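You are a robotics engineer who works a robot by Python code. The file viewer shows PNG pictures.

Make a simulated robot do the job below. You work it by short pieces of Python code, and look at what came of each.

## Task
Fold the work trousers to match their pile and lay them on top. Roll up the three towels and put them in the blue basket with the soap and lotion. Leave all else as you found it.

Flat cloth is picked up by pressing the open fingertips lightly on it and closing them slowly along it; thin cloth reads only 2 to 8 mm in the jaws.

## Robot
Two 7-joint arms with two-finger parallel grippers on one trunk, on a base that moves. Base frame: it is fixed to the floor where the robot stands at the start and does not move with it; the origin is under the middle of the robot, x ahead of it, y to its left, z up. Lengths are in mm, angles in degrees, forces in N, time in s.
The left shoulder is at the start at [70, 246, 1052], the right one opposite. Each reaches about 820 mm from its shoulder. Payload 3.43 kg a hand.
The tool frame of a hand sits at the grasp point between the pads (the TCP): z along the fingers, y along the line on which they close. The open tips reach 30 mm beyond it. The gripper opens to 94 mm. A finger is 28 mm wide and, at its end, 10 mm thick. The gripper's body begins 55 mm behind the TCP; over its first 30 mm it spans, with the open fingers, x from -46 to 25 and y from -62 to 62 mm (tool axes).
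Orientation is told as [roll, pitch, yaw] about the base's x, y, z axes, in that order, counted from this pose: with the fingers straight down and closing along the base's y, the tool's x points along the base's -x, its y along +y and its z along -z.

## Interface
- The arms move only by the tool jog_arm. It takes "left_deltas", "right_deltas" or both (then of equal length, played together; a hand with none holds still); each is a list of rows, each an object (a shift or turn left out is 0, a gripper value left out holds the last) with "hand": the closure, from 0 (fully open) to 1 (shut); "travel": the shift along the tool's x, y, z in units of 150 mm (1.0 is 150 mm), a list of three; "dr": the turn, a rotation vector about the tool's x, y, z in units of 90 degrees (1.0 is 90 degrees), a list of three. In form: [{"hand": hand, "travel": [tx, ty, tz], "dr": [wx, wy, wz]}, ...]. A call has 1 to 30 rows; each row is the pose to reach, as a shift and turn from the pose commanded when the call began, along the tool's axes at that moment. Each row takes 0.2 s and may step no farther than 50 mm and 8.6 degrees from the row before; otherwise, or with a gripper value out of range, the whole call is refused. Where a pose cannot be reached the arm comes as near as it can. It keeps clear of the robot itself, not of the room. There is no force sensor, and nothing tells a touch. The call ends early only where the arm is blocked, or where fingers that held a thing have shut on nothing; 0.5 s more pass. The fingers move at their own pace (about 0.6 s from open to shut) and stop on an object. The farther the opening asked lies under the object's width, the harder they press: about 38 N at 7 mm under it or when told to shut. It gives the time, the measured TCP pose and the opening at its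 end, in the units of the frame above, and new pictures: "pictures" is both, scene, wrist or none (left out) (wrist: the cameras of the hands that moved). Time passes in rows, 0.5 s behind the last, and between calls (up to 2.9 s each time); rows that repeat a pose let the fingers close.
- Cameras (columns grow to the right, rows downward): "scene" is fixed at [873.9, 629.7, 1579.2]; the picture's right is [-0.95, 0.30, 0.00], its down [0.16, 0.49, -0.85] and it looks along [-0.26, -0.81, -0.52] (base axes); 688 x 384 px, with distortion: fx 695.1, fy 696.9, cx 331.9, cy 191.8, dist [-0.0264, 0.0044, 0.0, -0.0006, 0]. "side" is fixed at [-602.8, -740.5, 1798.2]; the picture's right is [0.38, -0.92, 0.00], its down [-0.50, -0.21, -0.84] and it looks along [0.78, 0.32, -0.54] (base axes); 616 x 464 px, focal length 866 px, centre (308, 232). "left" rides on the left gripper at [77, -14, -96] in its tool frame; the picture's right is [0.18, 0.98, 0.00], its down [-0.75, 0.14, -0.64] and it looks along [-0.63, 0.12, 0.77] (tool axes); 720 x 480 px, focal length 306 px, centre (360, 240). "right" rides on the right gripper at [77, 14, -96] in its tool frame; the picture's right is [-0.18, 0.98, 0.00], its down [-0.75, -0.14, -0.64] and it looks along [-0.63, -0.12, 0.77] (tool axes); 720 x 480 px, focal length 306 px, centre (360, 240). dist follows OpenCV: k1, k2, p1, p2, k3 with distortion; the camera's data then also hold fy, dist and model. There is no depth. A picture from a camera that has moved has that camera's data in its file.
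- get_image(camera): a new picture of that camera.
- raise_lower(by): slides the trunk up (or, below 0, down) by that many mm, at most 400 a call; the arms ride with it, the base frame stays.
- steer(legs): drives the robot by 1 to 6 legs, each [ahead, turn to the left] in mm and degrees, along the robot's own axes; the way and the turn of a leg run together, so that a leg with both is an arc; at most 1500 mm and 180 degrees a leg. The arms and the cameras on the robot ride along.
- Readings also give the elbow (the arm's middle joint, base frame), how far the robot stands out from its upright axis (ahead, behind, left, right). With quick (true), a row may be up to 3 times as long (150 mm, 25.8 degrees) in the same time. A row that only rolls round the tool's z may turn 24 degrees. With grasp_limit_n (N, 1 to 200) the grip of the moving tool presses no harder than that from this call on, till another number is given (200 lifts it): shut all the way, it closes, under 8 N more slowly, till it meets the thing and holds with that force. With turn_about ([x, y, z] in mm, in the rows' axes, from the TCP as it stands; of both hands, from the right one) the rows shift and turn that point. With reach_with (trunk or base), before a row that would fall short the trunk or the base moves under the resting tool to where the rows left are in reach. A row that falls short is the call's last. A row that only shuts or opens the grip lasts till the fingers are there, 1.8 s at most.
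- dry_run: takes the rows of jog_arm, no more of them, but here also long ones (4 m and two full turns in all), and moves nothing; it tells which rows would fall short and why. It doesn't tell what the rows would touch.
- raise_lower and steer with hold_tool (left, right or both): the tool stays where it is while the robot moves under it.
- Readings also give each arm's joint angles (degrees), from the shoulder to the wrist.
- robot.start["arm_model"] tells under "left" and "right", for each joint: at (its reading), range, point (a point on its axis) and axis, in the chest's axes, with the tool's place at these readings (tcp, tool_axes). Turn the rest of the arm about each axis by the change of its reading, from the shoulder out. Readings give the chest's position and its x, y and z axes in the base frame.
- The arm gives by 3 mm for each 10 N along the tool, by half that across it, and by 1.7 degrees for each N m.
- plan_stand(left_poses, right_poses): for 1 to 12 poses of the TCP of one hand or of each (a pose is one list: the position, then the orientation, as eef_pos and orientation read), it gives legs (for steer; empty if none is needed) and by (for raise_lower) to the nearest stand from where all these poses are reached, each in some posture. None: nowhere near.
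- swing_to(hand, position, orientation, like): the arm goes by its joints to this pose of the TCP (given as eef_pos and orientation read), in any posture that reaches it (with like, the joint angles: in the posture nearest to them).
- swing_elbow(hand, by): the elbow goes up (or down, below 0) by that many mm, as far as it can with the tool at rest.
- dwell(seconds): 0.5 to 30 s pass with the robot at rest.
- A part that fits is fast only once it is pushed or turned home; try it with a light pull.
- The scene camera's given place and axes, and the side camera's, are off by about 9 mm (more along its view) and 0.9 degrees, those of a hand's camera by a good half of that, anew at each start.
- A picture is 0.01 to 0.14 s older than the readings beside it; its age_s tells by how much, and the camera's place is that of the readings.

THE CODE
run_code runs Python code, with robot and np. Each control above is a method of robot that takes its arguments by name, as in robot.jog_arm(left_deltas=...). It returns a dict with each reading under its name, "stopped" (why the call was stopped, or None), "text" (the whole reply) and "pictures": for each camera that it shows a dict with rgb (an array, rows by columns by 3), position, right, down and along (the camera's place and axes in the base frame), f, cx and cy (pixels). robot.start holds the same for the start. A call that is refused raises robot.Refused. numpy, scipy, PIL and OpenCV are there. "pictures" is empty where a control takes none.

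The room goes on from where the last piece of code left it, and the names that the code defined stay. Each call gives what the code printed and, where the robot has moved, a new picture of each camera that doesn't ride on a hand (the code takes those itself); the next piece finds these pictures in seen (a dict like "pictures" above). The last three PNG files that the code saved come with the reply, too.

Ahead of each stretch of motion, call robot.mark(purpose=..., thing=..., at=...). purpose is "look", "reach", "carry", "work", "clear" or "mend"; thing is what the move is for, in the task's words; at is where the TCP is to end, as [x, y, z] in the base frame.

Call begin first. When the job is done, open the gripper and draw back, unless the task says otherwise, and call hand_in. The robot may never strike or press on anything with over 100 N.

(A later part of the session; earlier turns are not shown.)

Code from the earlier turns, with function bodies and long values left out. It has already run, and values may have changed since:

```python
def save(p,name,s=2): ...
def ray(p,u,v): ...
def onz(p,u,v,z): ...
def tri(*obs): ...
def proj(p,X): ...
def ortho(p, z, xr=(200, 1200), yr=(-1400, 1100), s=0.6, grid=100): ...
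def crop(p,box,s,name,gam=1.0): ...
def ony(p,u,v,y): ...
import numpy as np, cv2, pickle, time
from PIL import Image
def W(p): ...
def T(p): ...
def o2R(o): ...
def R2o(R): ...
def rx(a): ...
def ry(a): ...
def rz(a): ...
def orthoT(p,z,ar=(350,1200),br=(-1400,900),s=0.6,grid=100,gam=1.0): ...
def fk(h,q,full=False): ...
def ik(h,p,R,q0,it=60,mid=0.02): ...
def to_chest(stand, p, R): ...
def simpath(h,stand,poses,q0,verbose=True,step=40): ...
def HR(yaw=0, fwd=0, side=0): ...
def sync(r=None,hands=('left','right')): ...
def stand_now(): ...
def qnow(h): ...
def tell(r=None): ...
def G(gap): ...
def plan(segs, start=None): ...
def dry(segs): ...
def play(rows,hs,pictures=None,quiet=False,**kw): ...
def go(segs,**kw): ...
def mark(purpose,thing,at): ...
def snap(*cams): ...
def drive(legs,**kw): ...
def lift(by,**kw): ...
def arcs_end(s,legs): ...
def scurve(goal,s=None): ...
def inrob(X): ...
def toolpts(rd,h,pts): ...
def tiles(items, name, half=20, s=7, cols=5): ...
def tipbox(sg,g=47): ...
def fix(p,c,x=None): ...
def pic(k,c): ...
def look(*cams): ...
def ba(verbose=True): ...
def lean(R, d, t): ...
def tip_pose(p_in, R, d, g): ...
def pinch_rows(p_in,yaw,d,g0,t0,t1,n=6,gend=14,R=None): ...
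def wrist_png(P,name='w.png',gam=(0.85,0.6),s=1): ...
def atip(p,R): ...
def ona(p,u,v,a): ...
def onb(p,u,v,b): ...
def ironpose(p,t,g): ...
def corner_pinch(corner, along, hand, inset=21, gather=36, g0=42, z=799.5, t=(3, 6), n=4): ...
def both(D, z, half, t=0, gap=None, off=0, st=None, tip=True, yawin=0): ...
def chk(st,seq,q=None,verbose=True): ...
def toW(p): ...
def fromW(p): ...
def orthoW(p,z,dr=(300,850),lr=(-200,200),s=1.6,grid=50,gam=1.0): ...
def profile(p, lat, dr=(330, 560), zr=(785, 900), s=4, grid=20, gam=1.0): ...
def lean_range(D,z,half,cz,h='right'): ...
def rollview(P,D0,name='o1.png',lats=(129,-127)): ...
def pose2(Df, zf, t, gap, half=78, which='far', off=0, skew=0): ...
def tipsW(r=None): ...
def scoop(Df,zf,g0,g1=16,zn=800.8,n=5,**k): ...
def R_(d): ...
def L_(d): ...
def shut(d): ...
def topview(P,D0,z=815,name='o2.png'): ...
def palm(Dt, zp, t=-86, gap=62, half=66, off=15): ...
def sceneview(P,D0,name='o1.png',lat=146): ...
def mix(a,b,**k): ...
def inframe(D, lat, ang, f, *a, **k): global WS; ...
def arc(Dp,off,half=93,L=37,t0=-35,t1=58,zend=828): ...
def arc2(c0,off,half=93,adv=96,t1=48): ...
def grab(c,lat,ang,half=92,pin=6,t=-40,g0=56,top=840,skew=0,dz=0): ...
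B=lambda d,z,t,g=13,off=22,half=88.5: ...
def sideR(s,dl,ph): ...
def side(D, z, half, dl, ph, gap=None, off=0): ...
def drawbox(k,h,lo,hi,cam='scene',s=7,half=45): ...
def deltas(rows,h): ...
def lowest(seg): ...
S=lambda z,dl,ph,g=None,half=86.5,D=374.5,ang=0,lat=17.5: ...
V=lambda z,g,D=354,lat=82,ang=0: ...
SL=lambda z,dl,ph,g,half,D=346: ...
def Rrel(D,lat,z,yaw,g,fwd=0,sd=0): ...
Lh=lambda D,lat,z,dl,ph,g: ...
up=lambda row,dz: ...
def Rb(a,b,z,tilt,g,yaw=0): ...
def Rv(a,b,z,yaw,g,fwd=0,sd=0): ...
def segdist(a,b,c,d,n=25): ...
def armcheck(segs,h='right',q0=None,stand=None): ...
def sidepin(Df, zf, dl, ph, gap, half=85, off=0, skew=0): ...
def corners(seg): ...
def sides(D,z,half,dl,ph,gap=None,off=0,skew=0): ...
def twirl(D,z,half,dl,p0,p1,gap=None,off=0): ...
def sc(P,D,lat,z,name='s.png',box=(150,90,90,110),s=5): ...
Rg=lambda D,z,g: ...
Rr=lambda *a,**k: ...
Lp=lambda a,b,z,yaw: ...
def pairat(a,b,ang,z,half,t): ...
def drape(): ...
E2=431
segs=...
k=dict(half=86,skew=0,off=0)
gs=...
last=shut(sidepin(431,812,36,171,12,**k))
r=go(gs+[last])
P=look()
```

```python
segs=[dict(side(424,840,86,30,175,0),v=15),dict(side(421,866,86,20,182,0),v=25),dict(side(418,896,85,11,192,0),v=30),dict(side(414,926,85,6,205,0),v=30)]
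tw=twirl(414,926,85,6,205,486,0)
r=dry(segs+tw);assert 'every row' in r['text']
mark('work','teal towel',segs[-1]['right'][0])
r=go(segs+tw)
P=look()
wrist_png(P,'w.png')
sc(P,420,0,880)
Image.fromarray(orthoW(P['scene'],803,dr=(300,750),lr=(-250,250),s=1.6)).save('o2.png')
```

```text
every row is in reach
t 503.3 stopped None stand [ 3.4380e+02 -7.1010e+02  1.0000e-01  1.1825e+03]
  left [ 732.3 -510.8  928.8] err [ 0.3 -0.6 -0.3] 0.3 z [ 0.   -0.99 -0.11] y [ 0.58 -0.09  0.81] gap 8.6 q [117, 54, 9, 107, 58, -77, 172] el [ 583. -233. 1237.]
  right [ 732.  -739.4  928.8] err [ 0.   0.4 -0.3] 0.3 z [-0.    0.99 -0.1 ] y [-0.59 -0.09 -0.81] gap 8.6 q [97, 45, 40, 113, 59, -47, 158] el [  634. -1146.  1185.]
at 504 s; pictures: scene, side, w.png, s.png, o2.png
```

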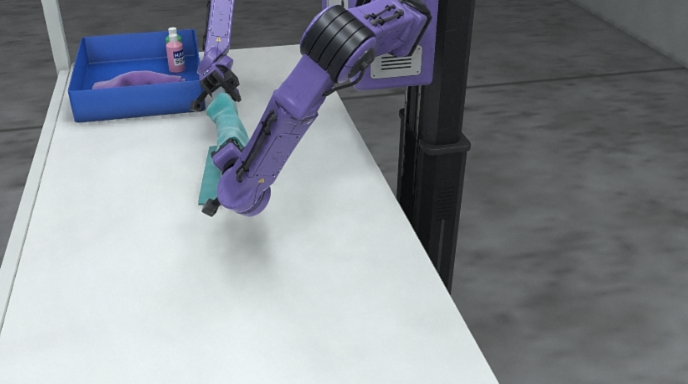

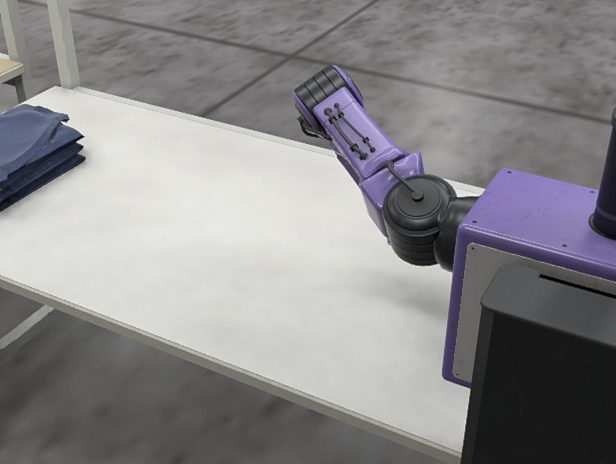

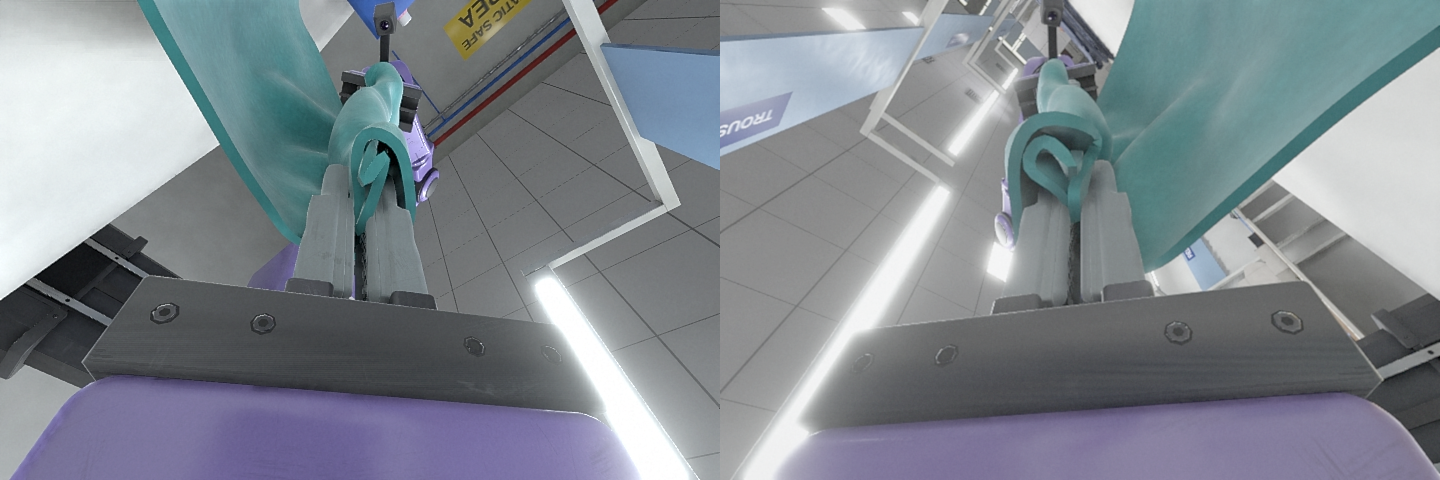

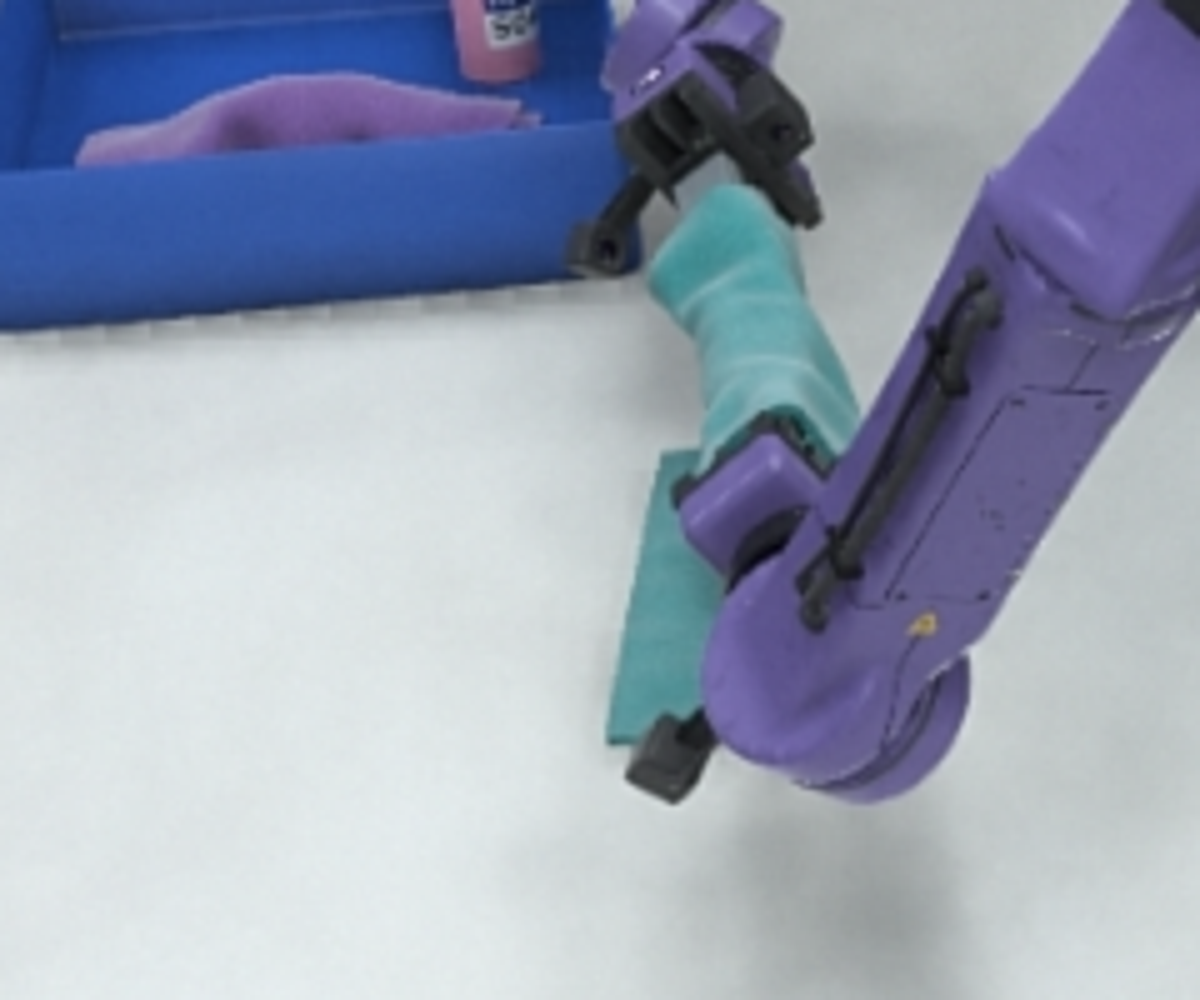

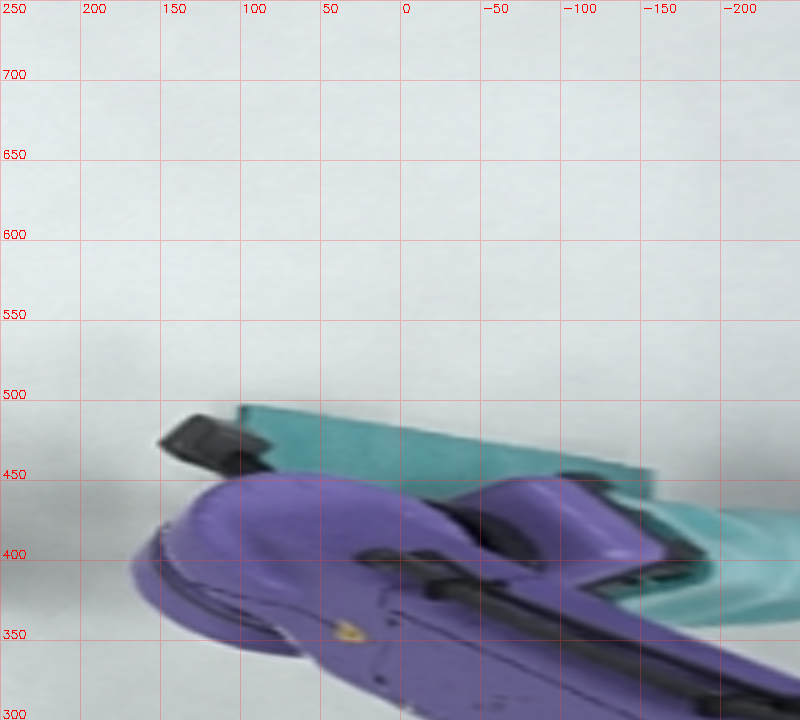

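```python
def s2h(D,z,half,dl,phl,phr,g,off=0): return dict(left=side(D,z,half,dl,phl,g,off)['left'],right=side(D,z,half,dl,phr,g,off)['right'])
o=-8
segs=[dict(s2h(392,902,85,9,485,471,0,-2),v=30),dict(s2h(368,872,85,14,485,456,0,-5),v=30),dict(s2h(348,846,85,20,485,444,0,-7),v=25),dict(s2h(338,831,85,23,485,442,0,o),v=15)]
rel=[dict(s2h(339,834,85,23,485,442,27,o),n=2),dict(s2h(339,834,112,23,485,442,27,o),v=14),dict(s2h(339,835,158,24,485,442,27,o),v=23)]
s2=[dict(s2h(340,857,166,28,450,420,28,o),w=17,v=40),dict(side(341,872,162,33,390,30,o),w=20,v=40),dict(side(342,880,154,38,330,36,o),w=20,v=40),dict(side(343,884,142,42,270,44,o),w=20,v=40),dict(side(343,880,122,44,215,60,o),w=19,v=40),dict(side(343,868,104,42,182,76,o),w=12,v=40)]
for s in segs+rel+s2[:2]: print(lowest(s))
r=dry(segs+rel+s2);assert 'every row' in r['text']
mark('work','teal towel',segs[-1]['right'][0])
r=go(segs+rel,quiet=True)
mark('reach','teal towel',s2[-1]['right'][0])
r=go(s2,quick=True)
P=look()
wrist_png(P,'w.png')
rollview(P,350,lats=(128+o,-128+o))
Image.fromarray(np.vstack([orthoW(P['left'],820,dr=(270,470),lr=(-170,150),s=3,grid=20),orthoW(P['right'],820,dr=(270,470),lr=(-170,150),s=3,grid=20,gam=.7)])).save('o2.png')
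```

```text
{'left': [886.0, 860.7, 846.6], 'right': [887.6, 860.3, 862.9]}
{'left': [856.3, 838.9, 829.3], 'right': [860.9, 841.8, 865.3]}
{'left': [830.8, 823.1, 818.8], 'right': [835.3, 825.9, 870.4]}
{'left': [816.1, 813.3, 811.6], 'right': [820.1, 815.4, 864.9]}
{'left': [808.9, 816.3, 814.6], 'right': [810.8, 818.4, 867.9]}
{'left': [808.9, 816.3, 814.6], 'right': [810.8, 818.4, 867.9]}
{'left': [810.1, 819.1, 818.2], 'right': [812.0, 821.2, 871.1]}
{'left': [835.8, 852.8, 891.2], 'right': [832.5, 847.6, 930.5]}
{'left': [851.3, 872.3, 985.3], 'right': [851.3, 872.3, 985.3]}
every row is in reach
t 512.1 stopped None stand [ 3.4370e+02 -7.0970e+02  1.0000e-01  1.1824e+03]
  left [ 661.8 -506.2  887.8] err [ 0.8  0.5 -0.3] 0.1 z [ 0.   -0.74 -0.67] y [ 1.    0.02 -0.02] gap 75.7 q [151, 80, -8, 131, -38, -39, -76] el [ 460. -177. 1207.]
  right [ 661.3 -759.5  888.1] err [ 0.3 -0.2  0. ] 0.2 z [ 0.    0.74 -0.67] y [-1.    0.02  0.02] gap 75.8 q [108, 49, 36, 134, -84, -7, -23] el [  617. -1161.  1223.]
at 512 s; pictures: scene, side, w.png, o1.png, o2.png
```

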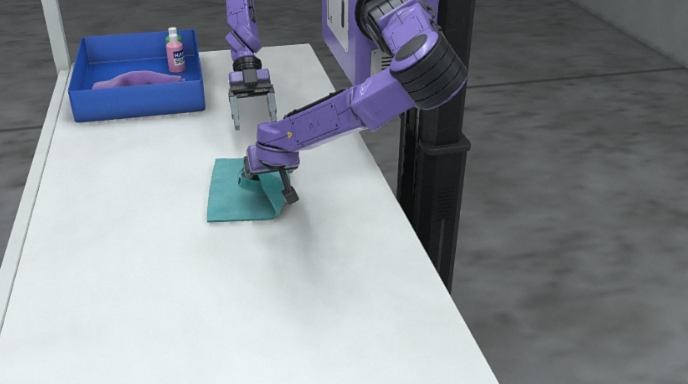

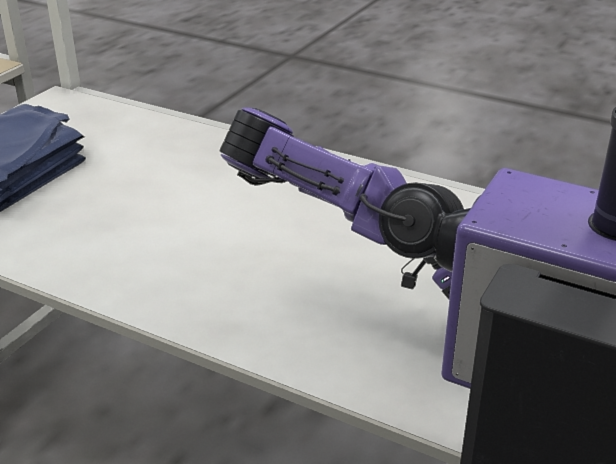

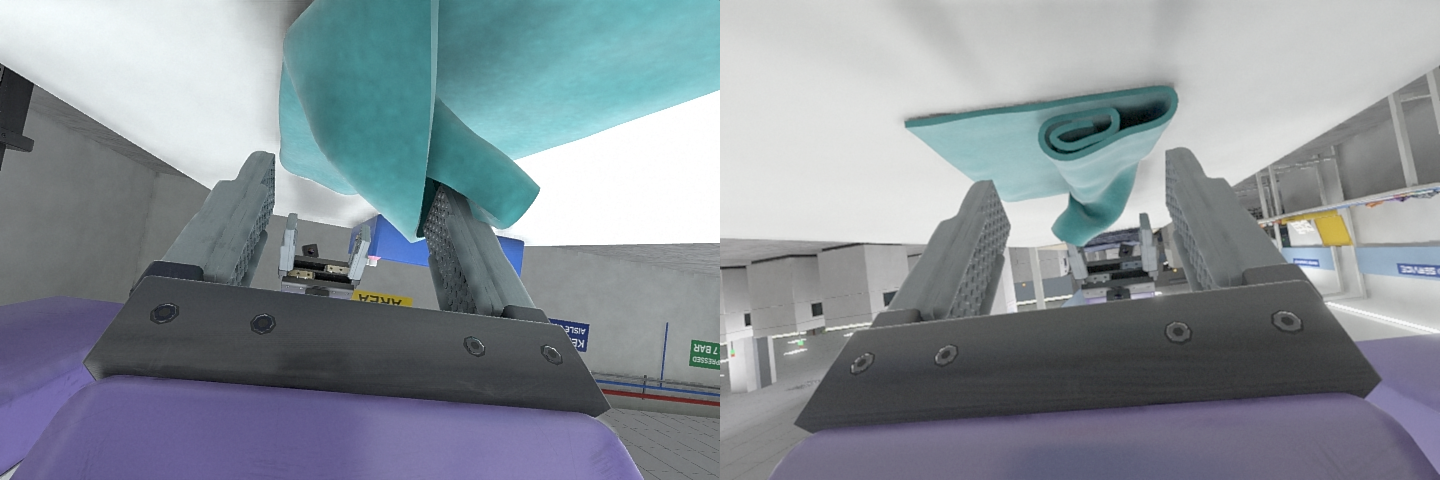

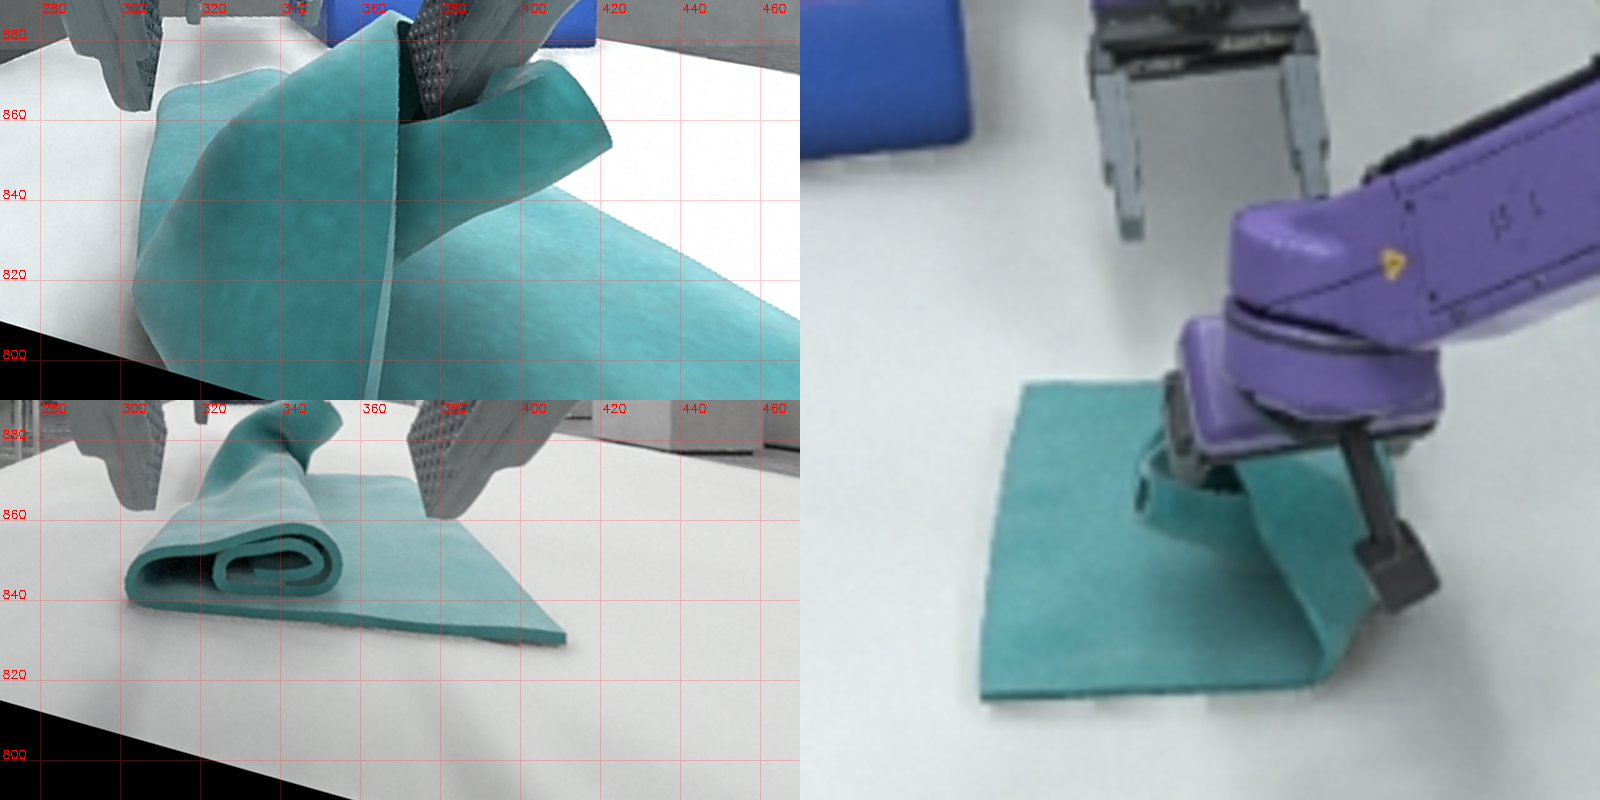

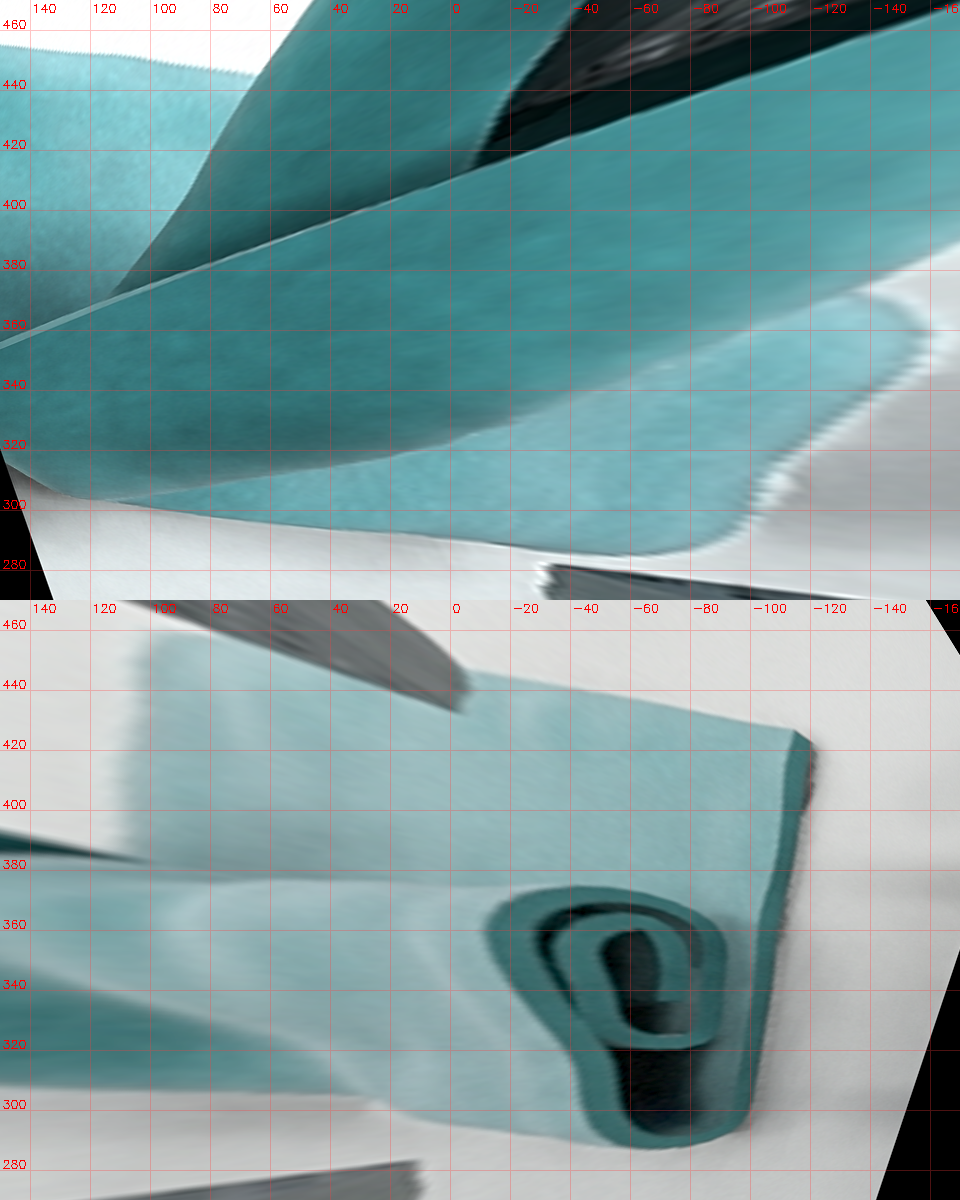

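```python
im=Image.fromarray((255*(P['right']['rgb']/255.)**1.2).astype(np.uint8)).crop((290,130,470,280)).resize((1080,900),Image.BICUBIC);im.save('o1.png')
Image.fromarray(P['left']['rgb']).crop((240,0,600,300)).resize((1080,900),Image.BICUBIC).save('o2.png')
sc(P,350,80,830,box=(70,50,60,50),s=9)
tipsW()
```

```text
left [[306.0, 95.7, 868.6], [381.7, 97.4, 866.8]] gap 75.7
right [[381.3, -113.1, 867.2], [305.5, -111.3, 868.9]] gap 75.8
at 512 s; pictures: o1.png, o2.png, s.png
```

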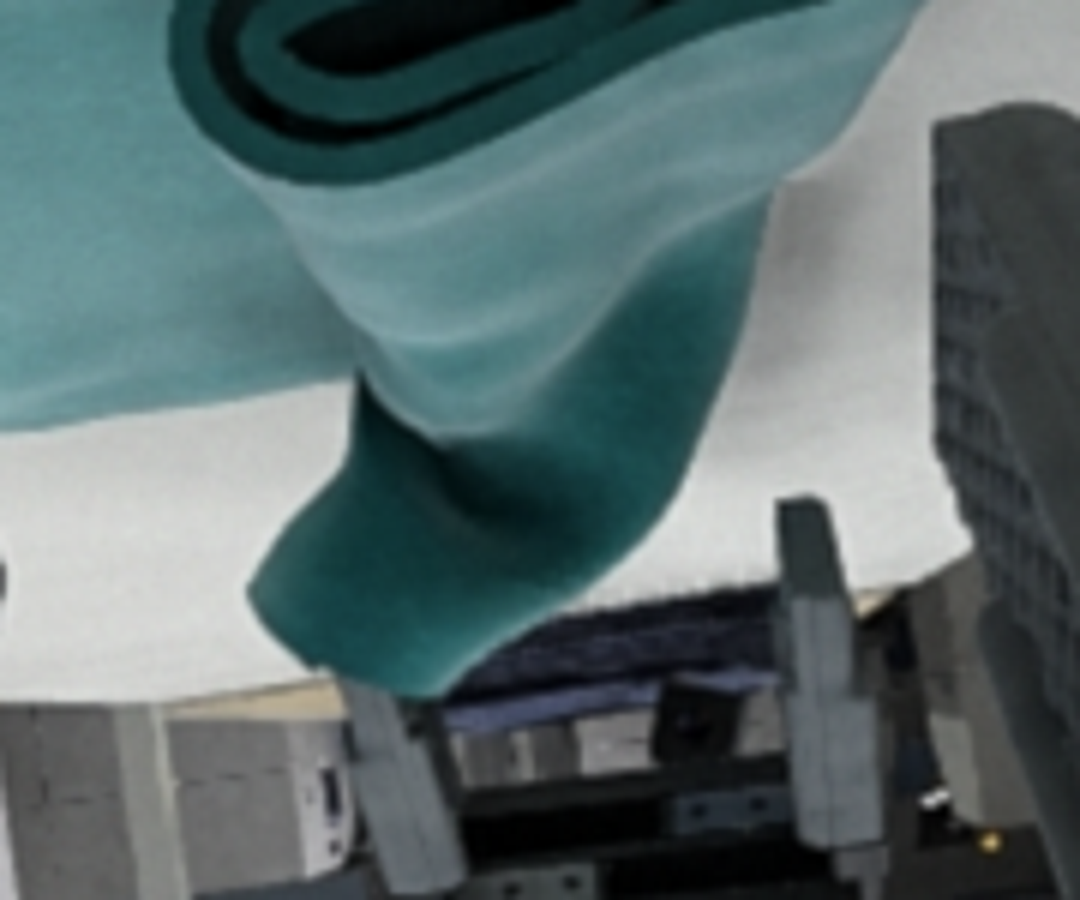

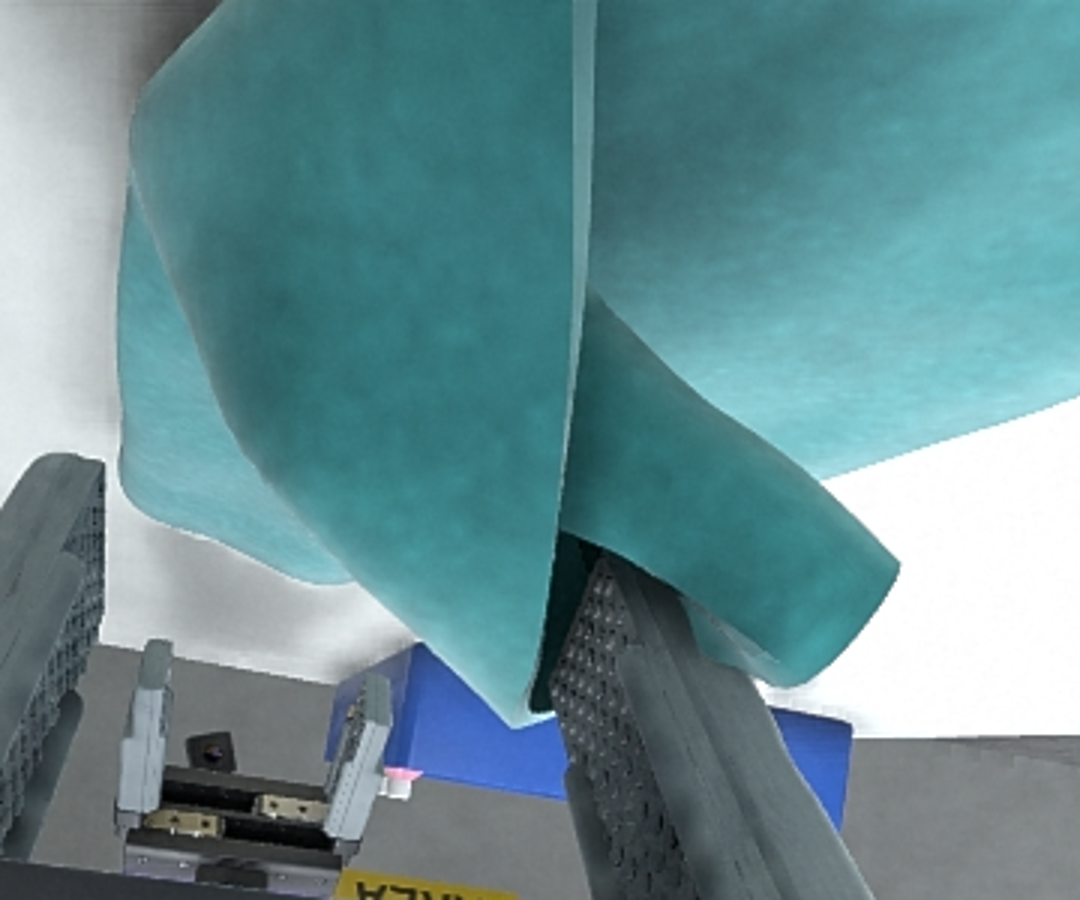

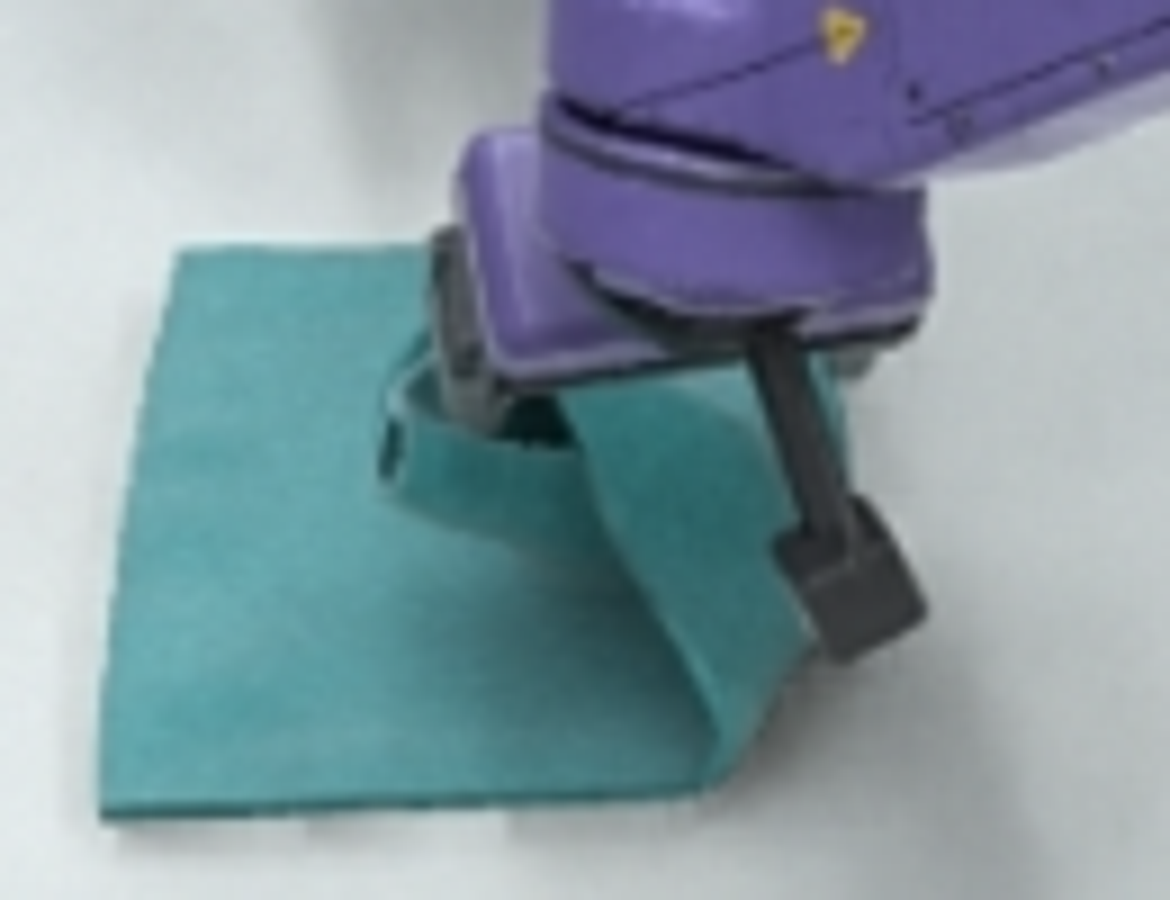

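```python
def Lfar(Df,lat,z,dl,ph=182,g=76): return L_(side(Df-g/2,z,lat,dl,ph,g,0))
segs=[dict(Lfar(374,135,859,40),v=20),dict(Lfar(363,170,844,37),v=20),dict(Lfar(357,196,832,35),v=16),dict(Lfar(357,245,834,35),v=18)]
for s in segs: print(lowest(s))
r=dry(segs);assert 'every row' in r['text']
mark('mend','teal towel',segs[-1]['left'][0])
r=go(segs)
P=look()
wrist_png(P,'w.png')
sc(P,350,80,830,box=(70,50,60,50),s=9)
```

```text
{'left': [847.0, 893.2, 865.8]}
{'left': [831.5, 873.8, 842.4]}
{'left': [819.2, 858.9, 824.9]}
{'left': [821.2, 860.9, 826.9]}
every row is in reach
t 514.8 stopped None stand [ 3.4360e+02 -7.0970e+02  1.0000e-01  1.1824e+03]
  left [ 637.  -355.5  850.7] err [ 0.  -0.  -0.5] 0.3 z [ 0.   -0.82 -0.57] y [ 1.    0.02 -0.03] gap 75.7 q [152, 67, -32, 109, 18, -62, -128] el [ 480. -190. 1257.]
  right [ 661.1 -759.6  888.2] err [ 0.1 -0.3  0.1] 0.1 z [ 0.    0.74 -0.67] y [-1.    0.03  0.02] gap 75.8 q [107, 49, 37, 134, -85, -8, -22] el [  615. -1163.  1220.]
at 515 s; pictures: scene, side, w.png, s.png
```

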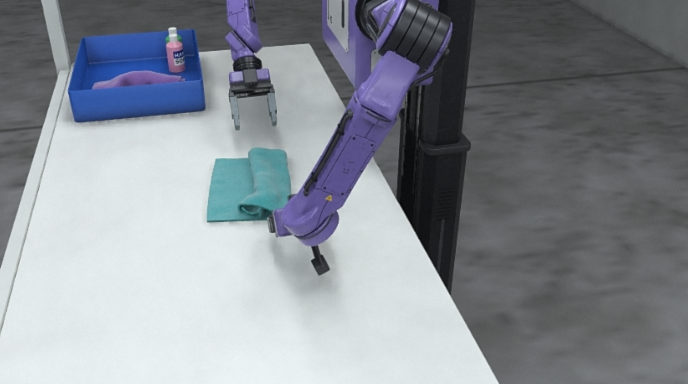

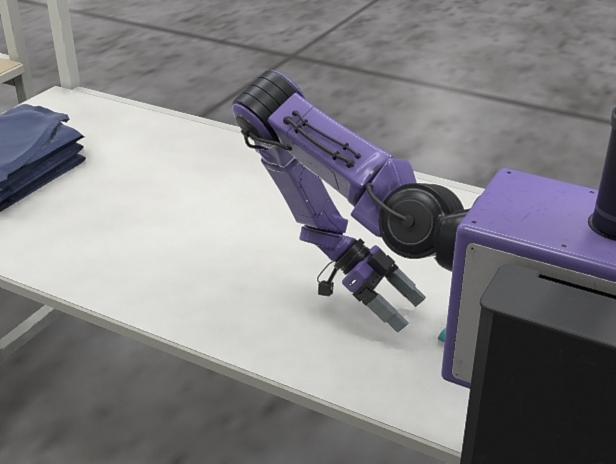

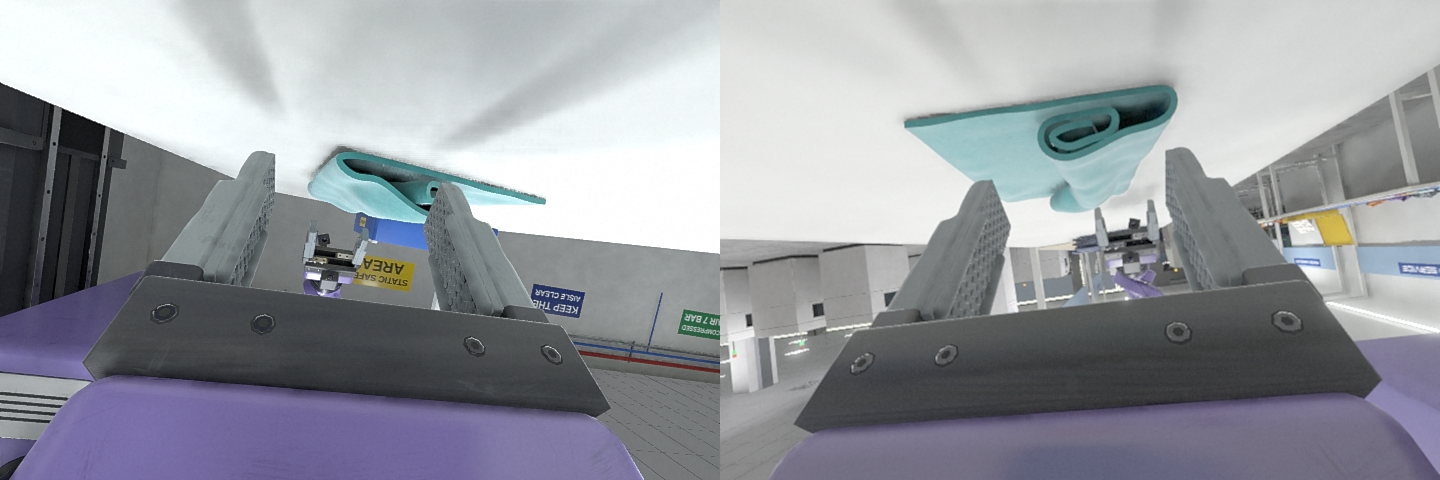

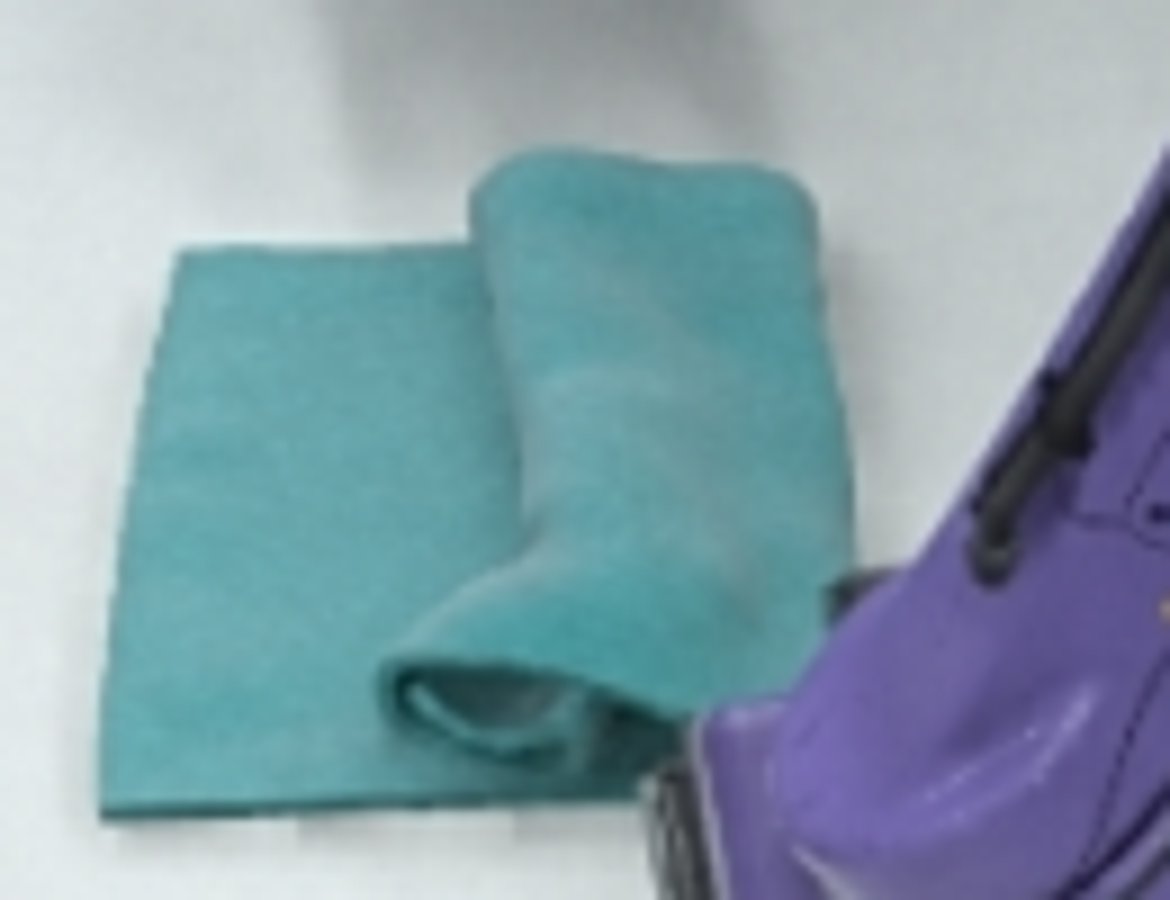

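```python
a=profile(P['left'],182,dr=(270,490),zr=(790,870));b=profile(P['right'],-60,dr=(270,490),zr=(790,870),gam=.7)
Image.fromarray(np.vstack([a,b])).save('o1.png')
Image.fromarray(np.hstack([orthoW(P['scene'],z,dr=(260,520),lr=(-130,240),s=2.2,grid=20) for z in(804,825)])).save('o2.png')
Image.fromarray(P['left']['rgb']).crop((290,120,570,260)).resize((1400,700),Image.BICUBIC).save('w.png')
```

```text
at 515 s; pictures: o1.png, o2.png, w.png
```

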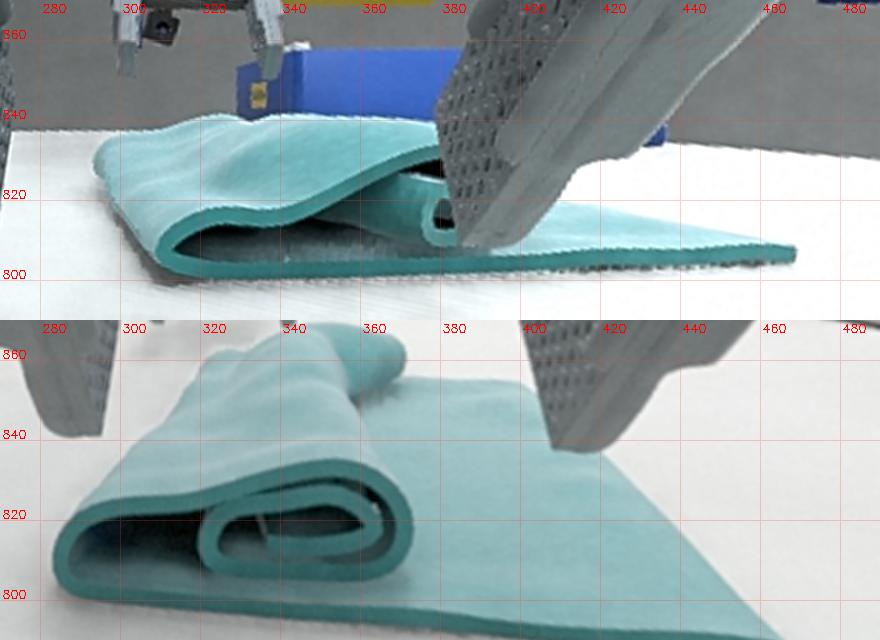

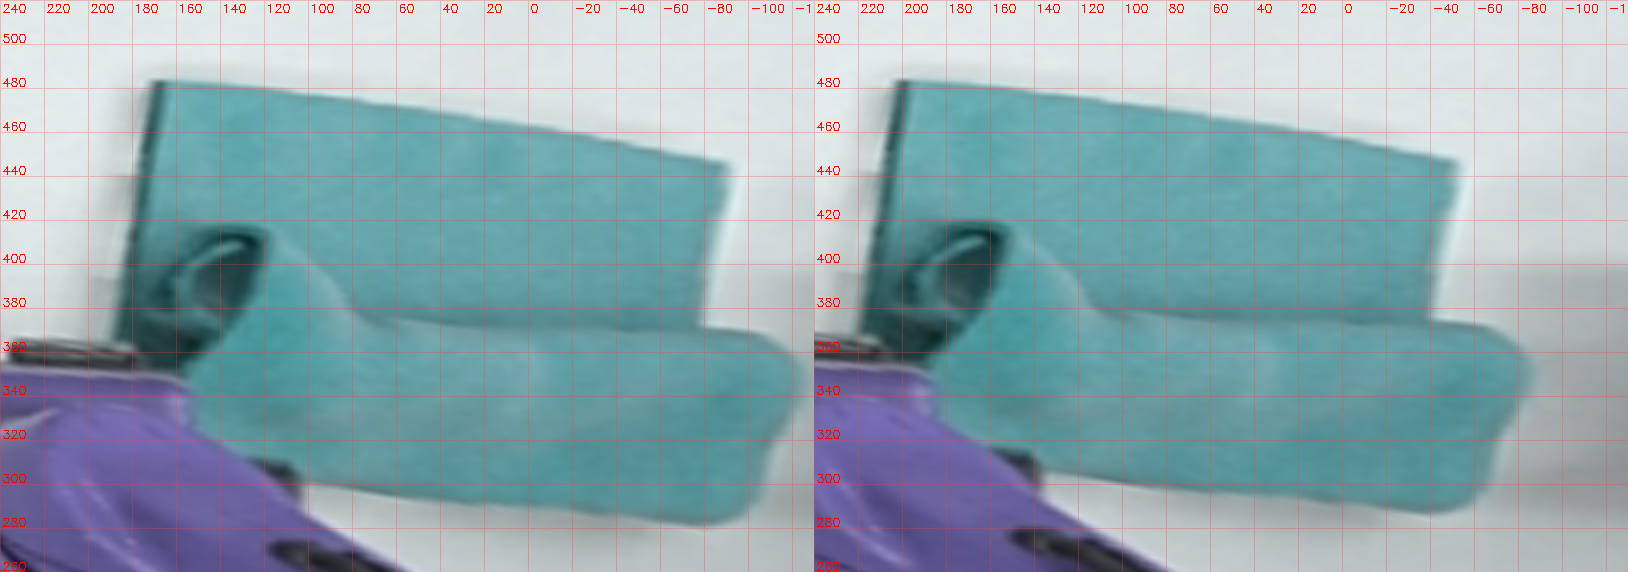

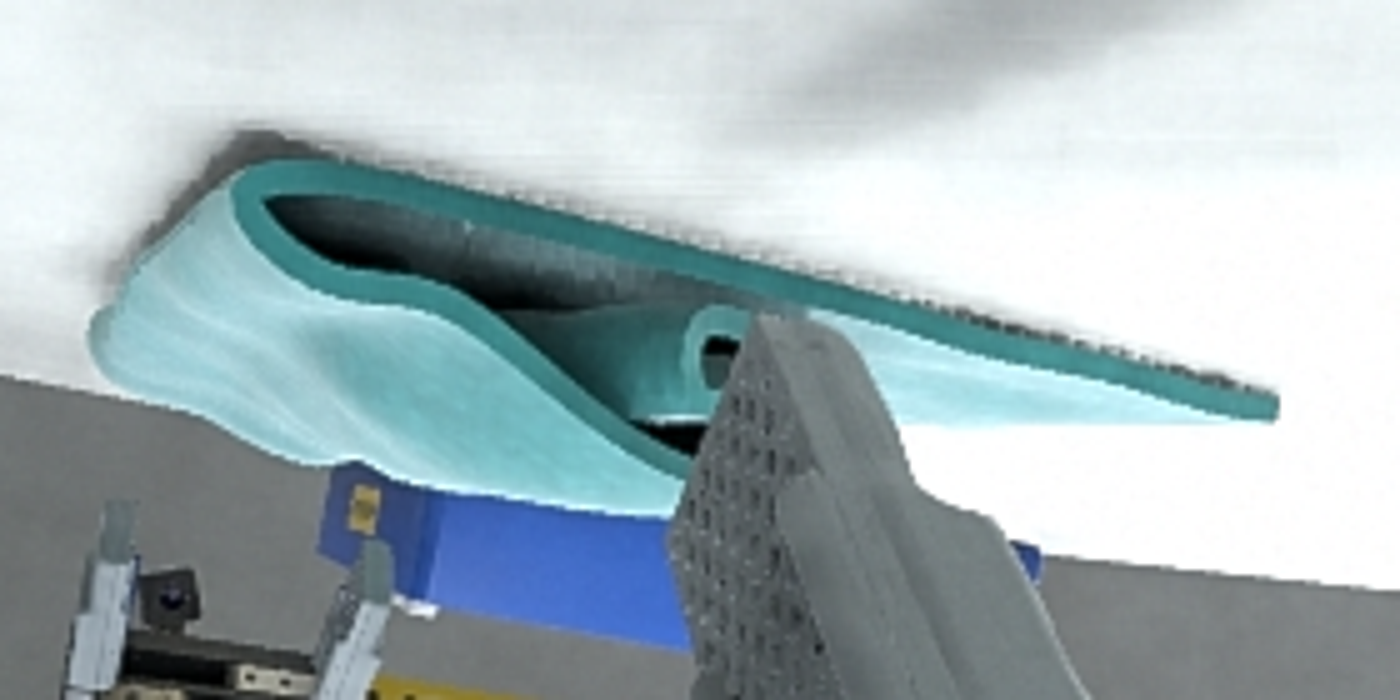

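```python
FR=(363,61,-9)
def grip2(Dn,gl,gr,zf,dl,ph,half=84):
    return dict(left=inframe(*FR,sidepin,Dn+gl,zf,dl,ph,gl,half=half)['left'],right=inframe(*FR,sidepin,Dn+gr,zf,dl,ph,gr,half=half)['right'])
gs=[dict(mix(grip2(-45,80,76,852,41,183,half=135),grip2(-45,80,76,858,43,183,half=120)),v=30),
    dict(grip2(-45,82,75,845,42,183),v=28),dict(grip2(-45,82,75,820,41,183),v=14),dict(grip2(-45,82,75,807.5,40,182.5),v=8),
    grip2(-38,66,61,807.5,40,183),grip2(-31,51,47,808,40,183),grip2(-25,37,35,808.5,40,183),grip2(-19,24,23,810,39,183),grip2(-14,12,12,812,38,182)]
for s in gs: corners(s)
lf=[dict(inframe(*FR,side,-8,843,85,33,184,11),v=20),dict(inframe(360,55,-6,side,0,870,86,23,188,11),v=28),dict(inframe(364,45,-3,side,0,900,87,13,195,10),v=32),dict(side(368,930,88,6,205,10,35),v=34)]
r=dry(gs+lf+twirl(368,930,88,6,205,486,10,35))
```

```text
left [[341.0, 209.1, 855.2], [420.3, 199.3, 852.0]] right [[373.1, -73.1, 858.0], [298.6, -58.6, 860.9]] {'left': [851.6, 899.1, 873.9], 'right': [857.6, 907.5, 884.9]}
left [[333.0, 158.8, 848.2], [414.4, 148.8, 845.0]] right [[377.8, -37.2, 845.0], [304.3, -22.9, 847.9]] {'left': [844.6, 893.4, 869.5], 'right': [844.6, 893.2, 869.4]}
left [[333.0, 158.7, 823.2], [414.3, 148.6, 820.0]] right [[377.9, -37.0, 820.0], [304.3, -22.7, 823.0]] {'left': [819.6, 867.1, 841.9], 'right': [819.6, 867.0, 841.8]}
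left [[333.0, 158.7, 810.2], [414.3, 148.2, 807.5]] right [[377.9, -36.6, 807.5], [304.2, -22.8, 810.0]] {'left': [807.2, 853.4, 826.5], 'right': [807.2, 853.3, 826.4]}
left [[339.9, 157.7, 810.1], [405.4, 149.6, 807.5]] right [[371.0, -35.5, 807.5], [311.2, -23.9, 809.9]] {'left': [807.1, 853.0, 826.5], 'right': [807.1, 852.9, 826.4]}
left [[346.9, 156.8, 810.0], [397.4, 150.6, 808.0]] right [[364.1, -34.1, 808.0], [318.0, -25.2, 809.9]] {'left': [807.6, 853.2, 826.7], 'right': [807.6, 853.2, 826.7]}
left [[352.8, 156.1, 810.0], [389.5, 151.6, 808.5]] right [[358.2, -33.0, 808.5], [323.9, -26.4, 809.9]] {'left': [808.1, 853.5, 827.0], 'right': [808.1, 853.4, 826.9]}
left [[358.7, 155.2, 811.0], [382.5, 152.3, 810.0]] right [[352.4, -31.7, 810.0], [329.8, -27.3, 810.9]] {'left': [809.6, 853.4, 825.6], 'right': [809.6, 853.4, 825.6]}
left [[363.6, 154.5, 812.3], [375.5, 152.9, 812.0]] right [[346.5, -30.3, 812.0], [334.7, -28.2, 812.3]] {'left': [811.7, 854.5, 824.4], 'right': [811.7, 854.5, 824.4]}
every row is in reach
at 515 s; pictures: scene, side
```

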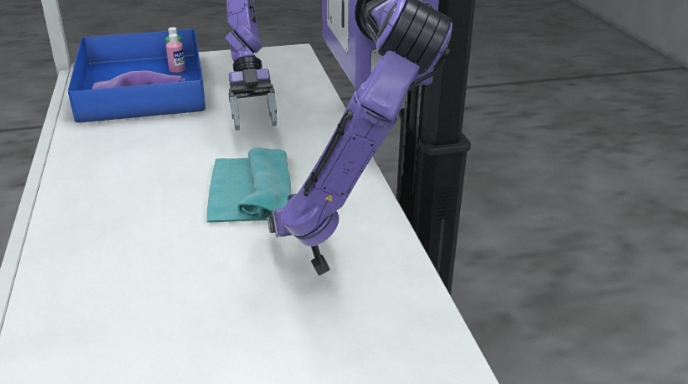

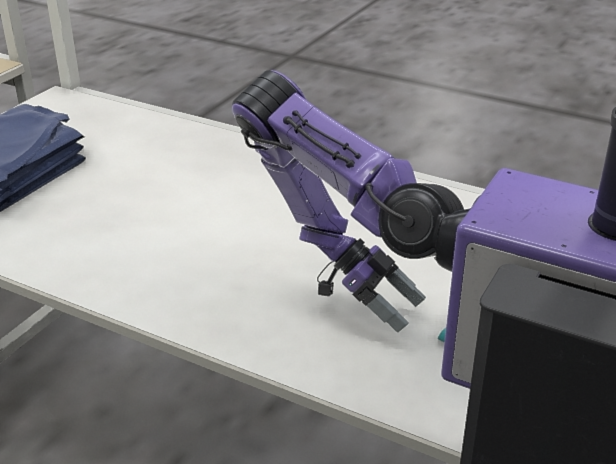

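```python
g2=lambda *a:grip2(*a,half=82)
gs=[gs[0],dict(g2(-45,82,75,845,42,183),v=28),dict(g2(-45,82,75,820,41,183),v=14),dict(g2(-45,82,75,807.5,40,182.5),v=8),
    g2(-38,66,61,807.5,40,183),g2(-31,51,47,808,40,183),g2(-25,37,35,808.5,40,183),g2(-19,24,23,810,39,183),g2(-14,12,12,812,38,182)]
mark('reach','teal towel',gs[-1]['right'][0])
r=go(gs)
P=look()
wrist_png(P,'w.png')
rollview(P,350,lats=(183,-60))
```

```text
t 519.0 stopped None stand [ 3.4370e+02 -7.0980e+02  1.0000e-01  1.1827e+03]
  left [ 690.4 -458.3  841.9] err [0.3 0.1 0.2] 0.1 z [-0.12 -0.78 -0.62] y [ 0.99 -0.14 -0.03] gap 14.6 q [123, 60, 6, 111, 10, -49, -120] el [ 553. -214. 1238.]
  right [ 657.4 -667.3  841.4] err [ 0.3 -0.2 -0.3] 0.3 z [ 0.12  0.78 -0.61] y [-0.98  0.17  0.03] gap 17.0 q [66, 42, 69, 125, -144, -26, 37] el [  622. -1129.  1077.]
at 519 s; pictures: scene, side, w.png, o1.png
```

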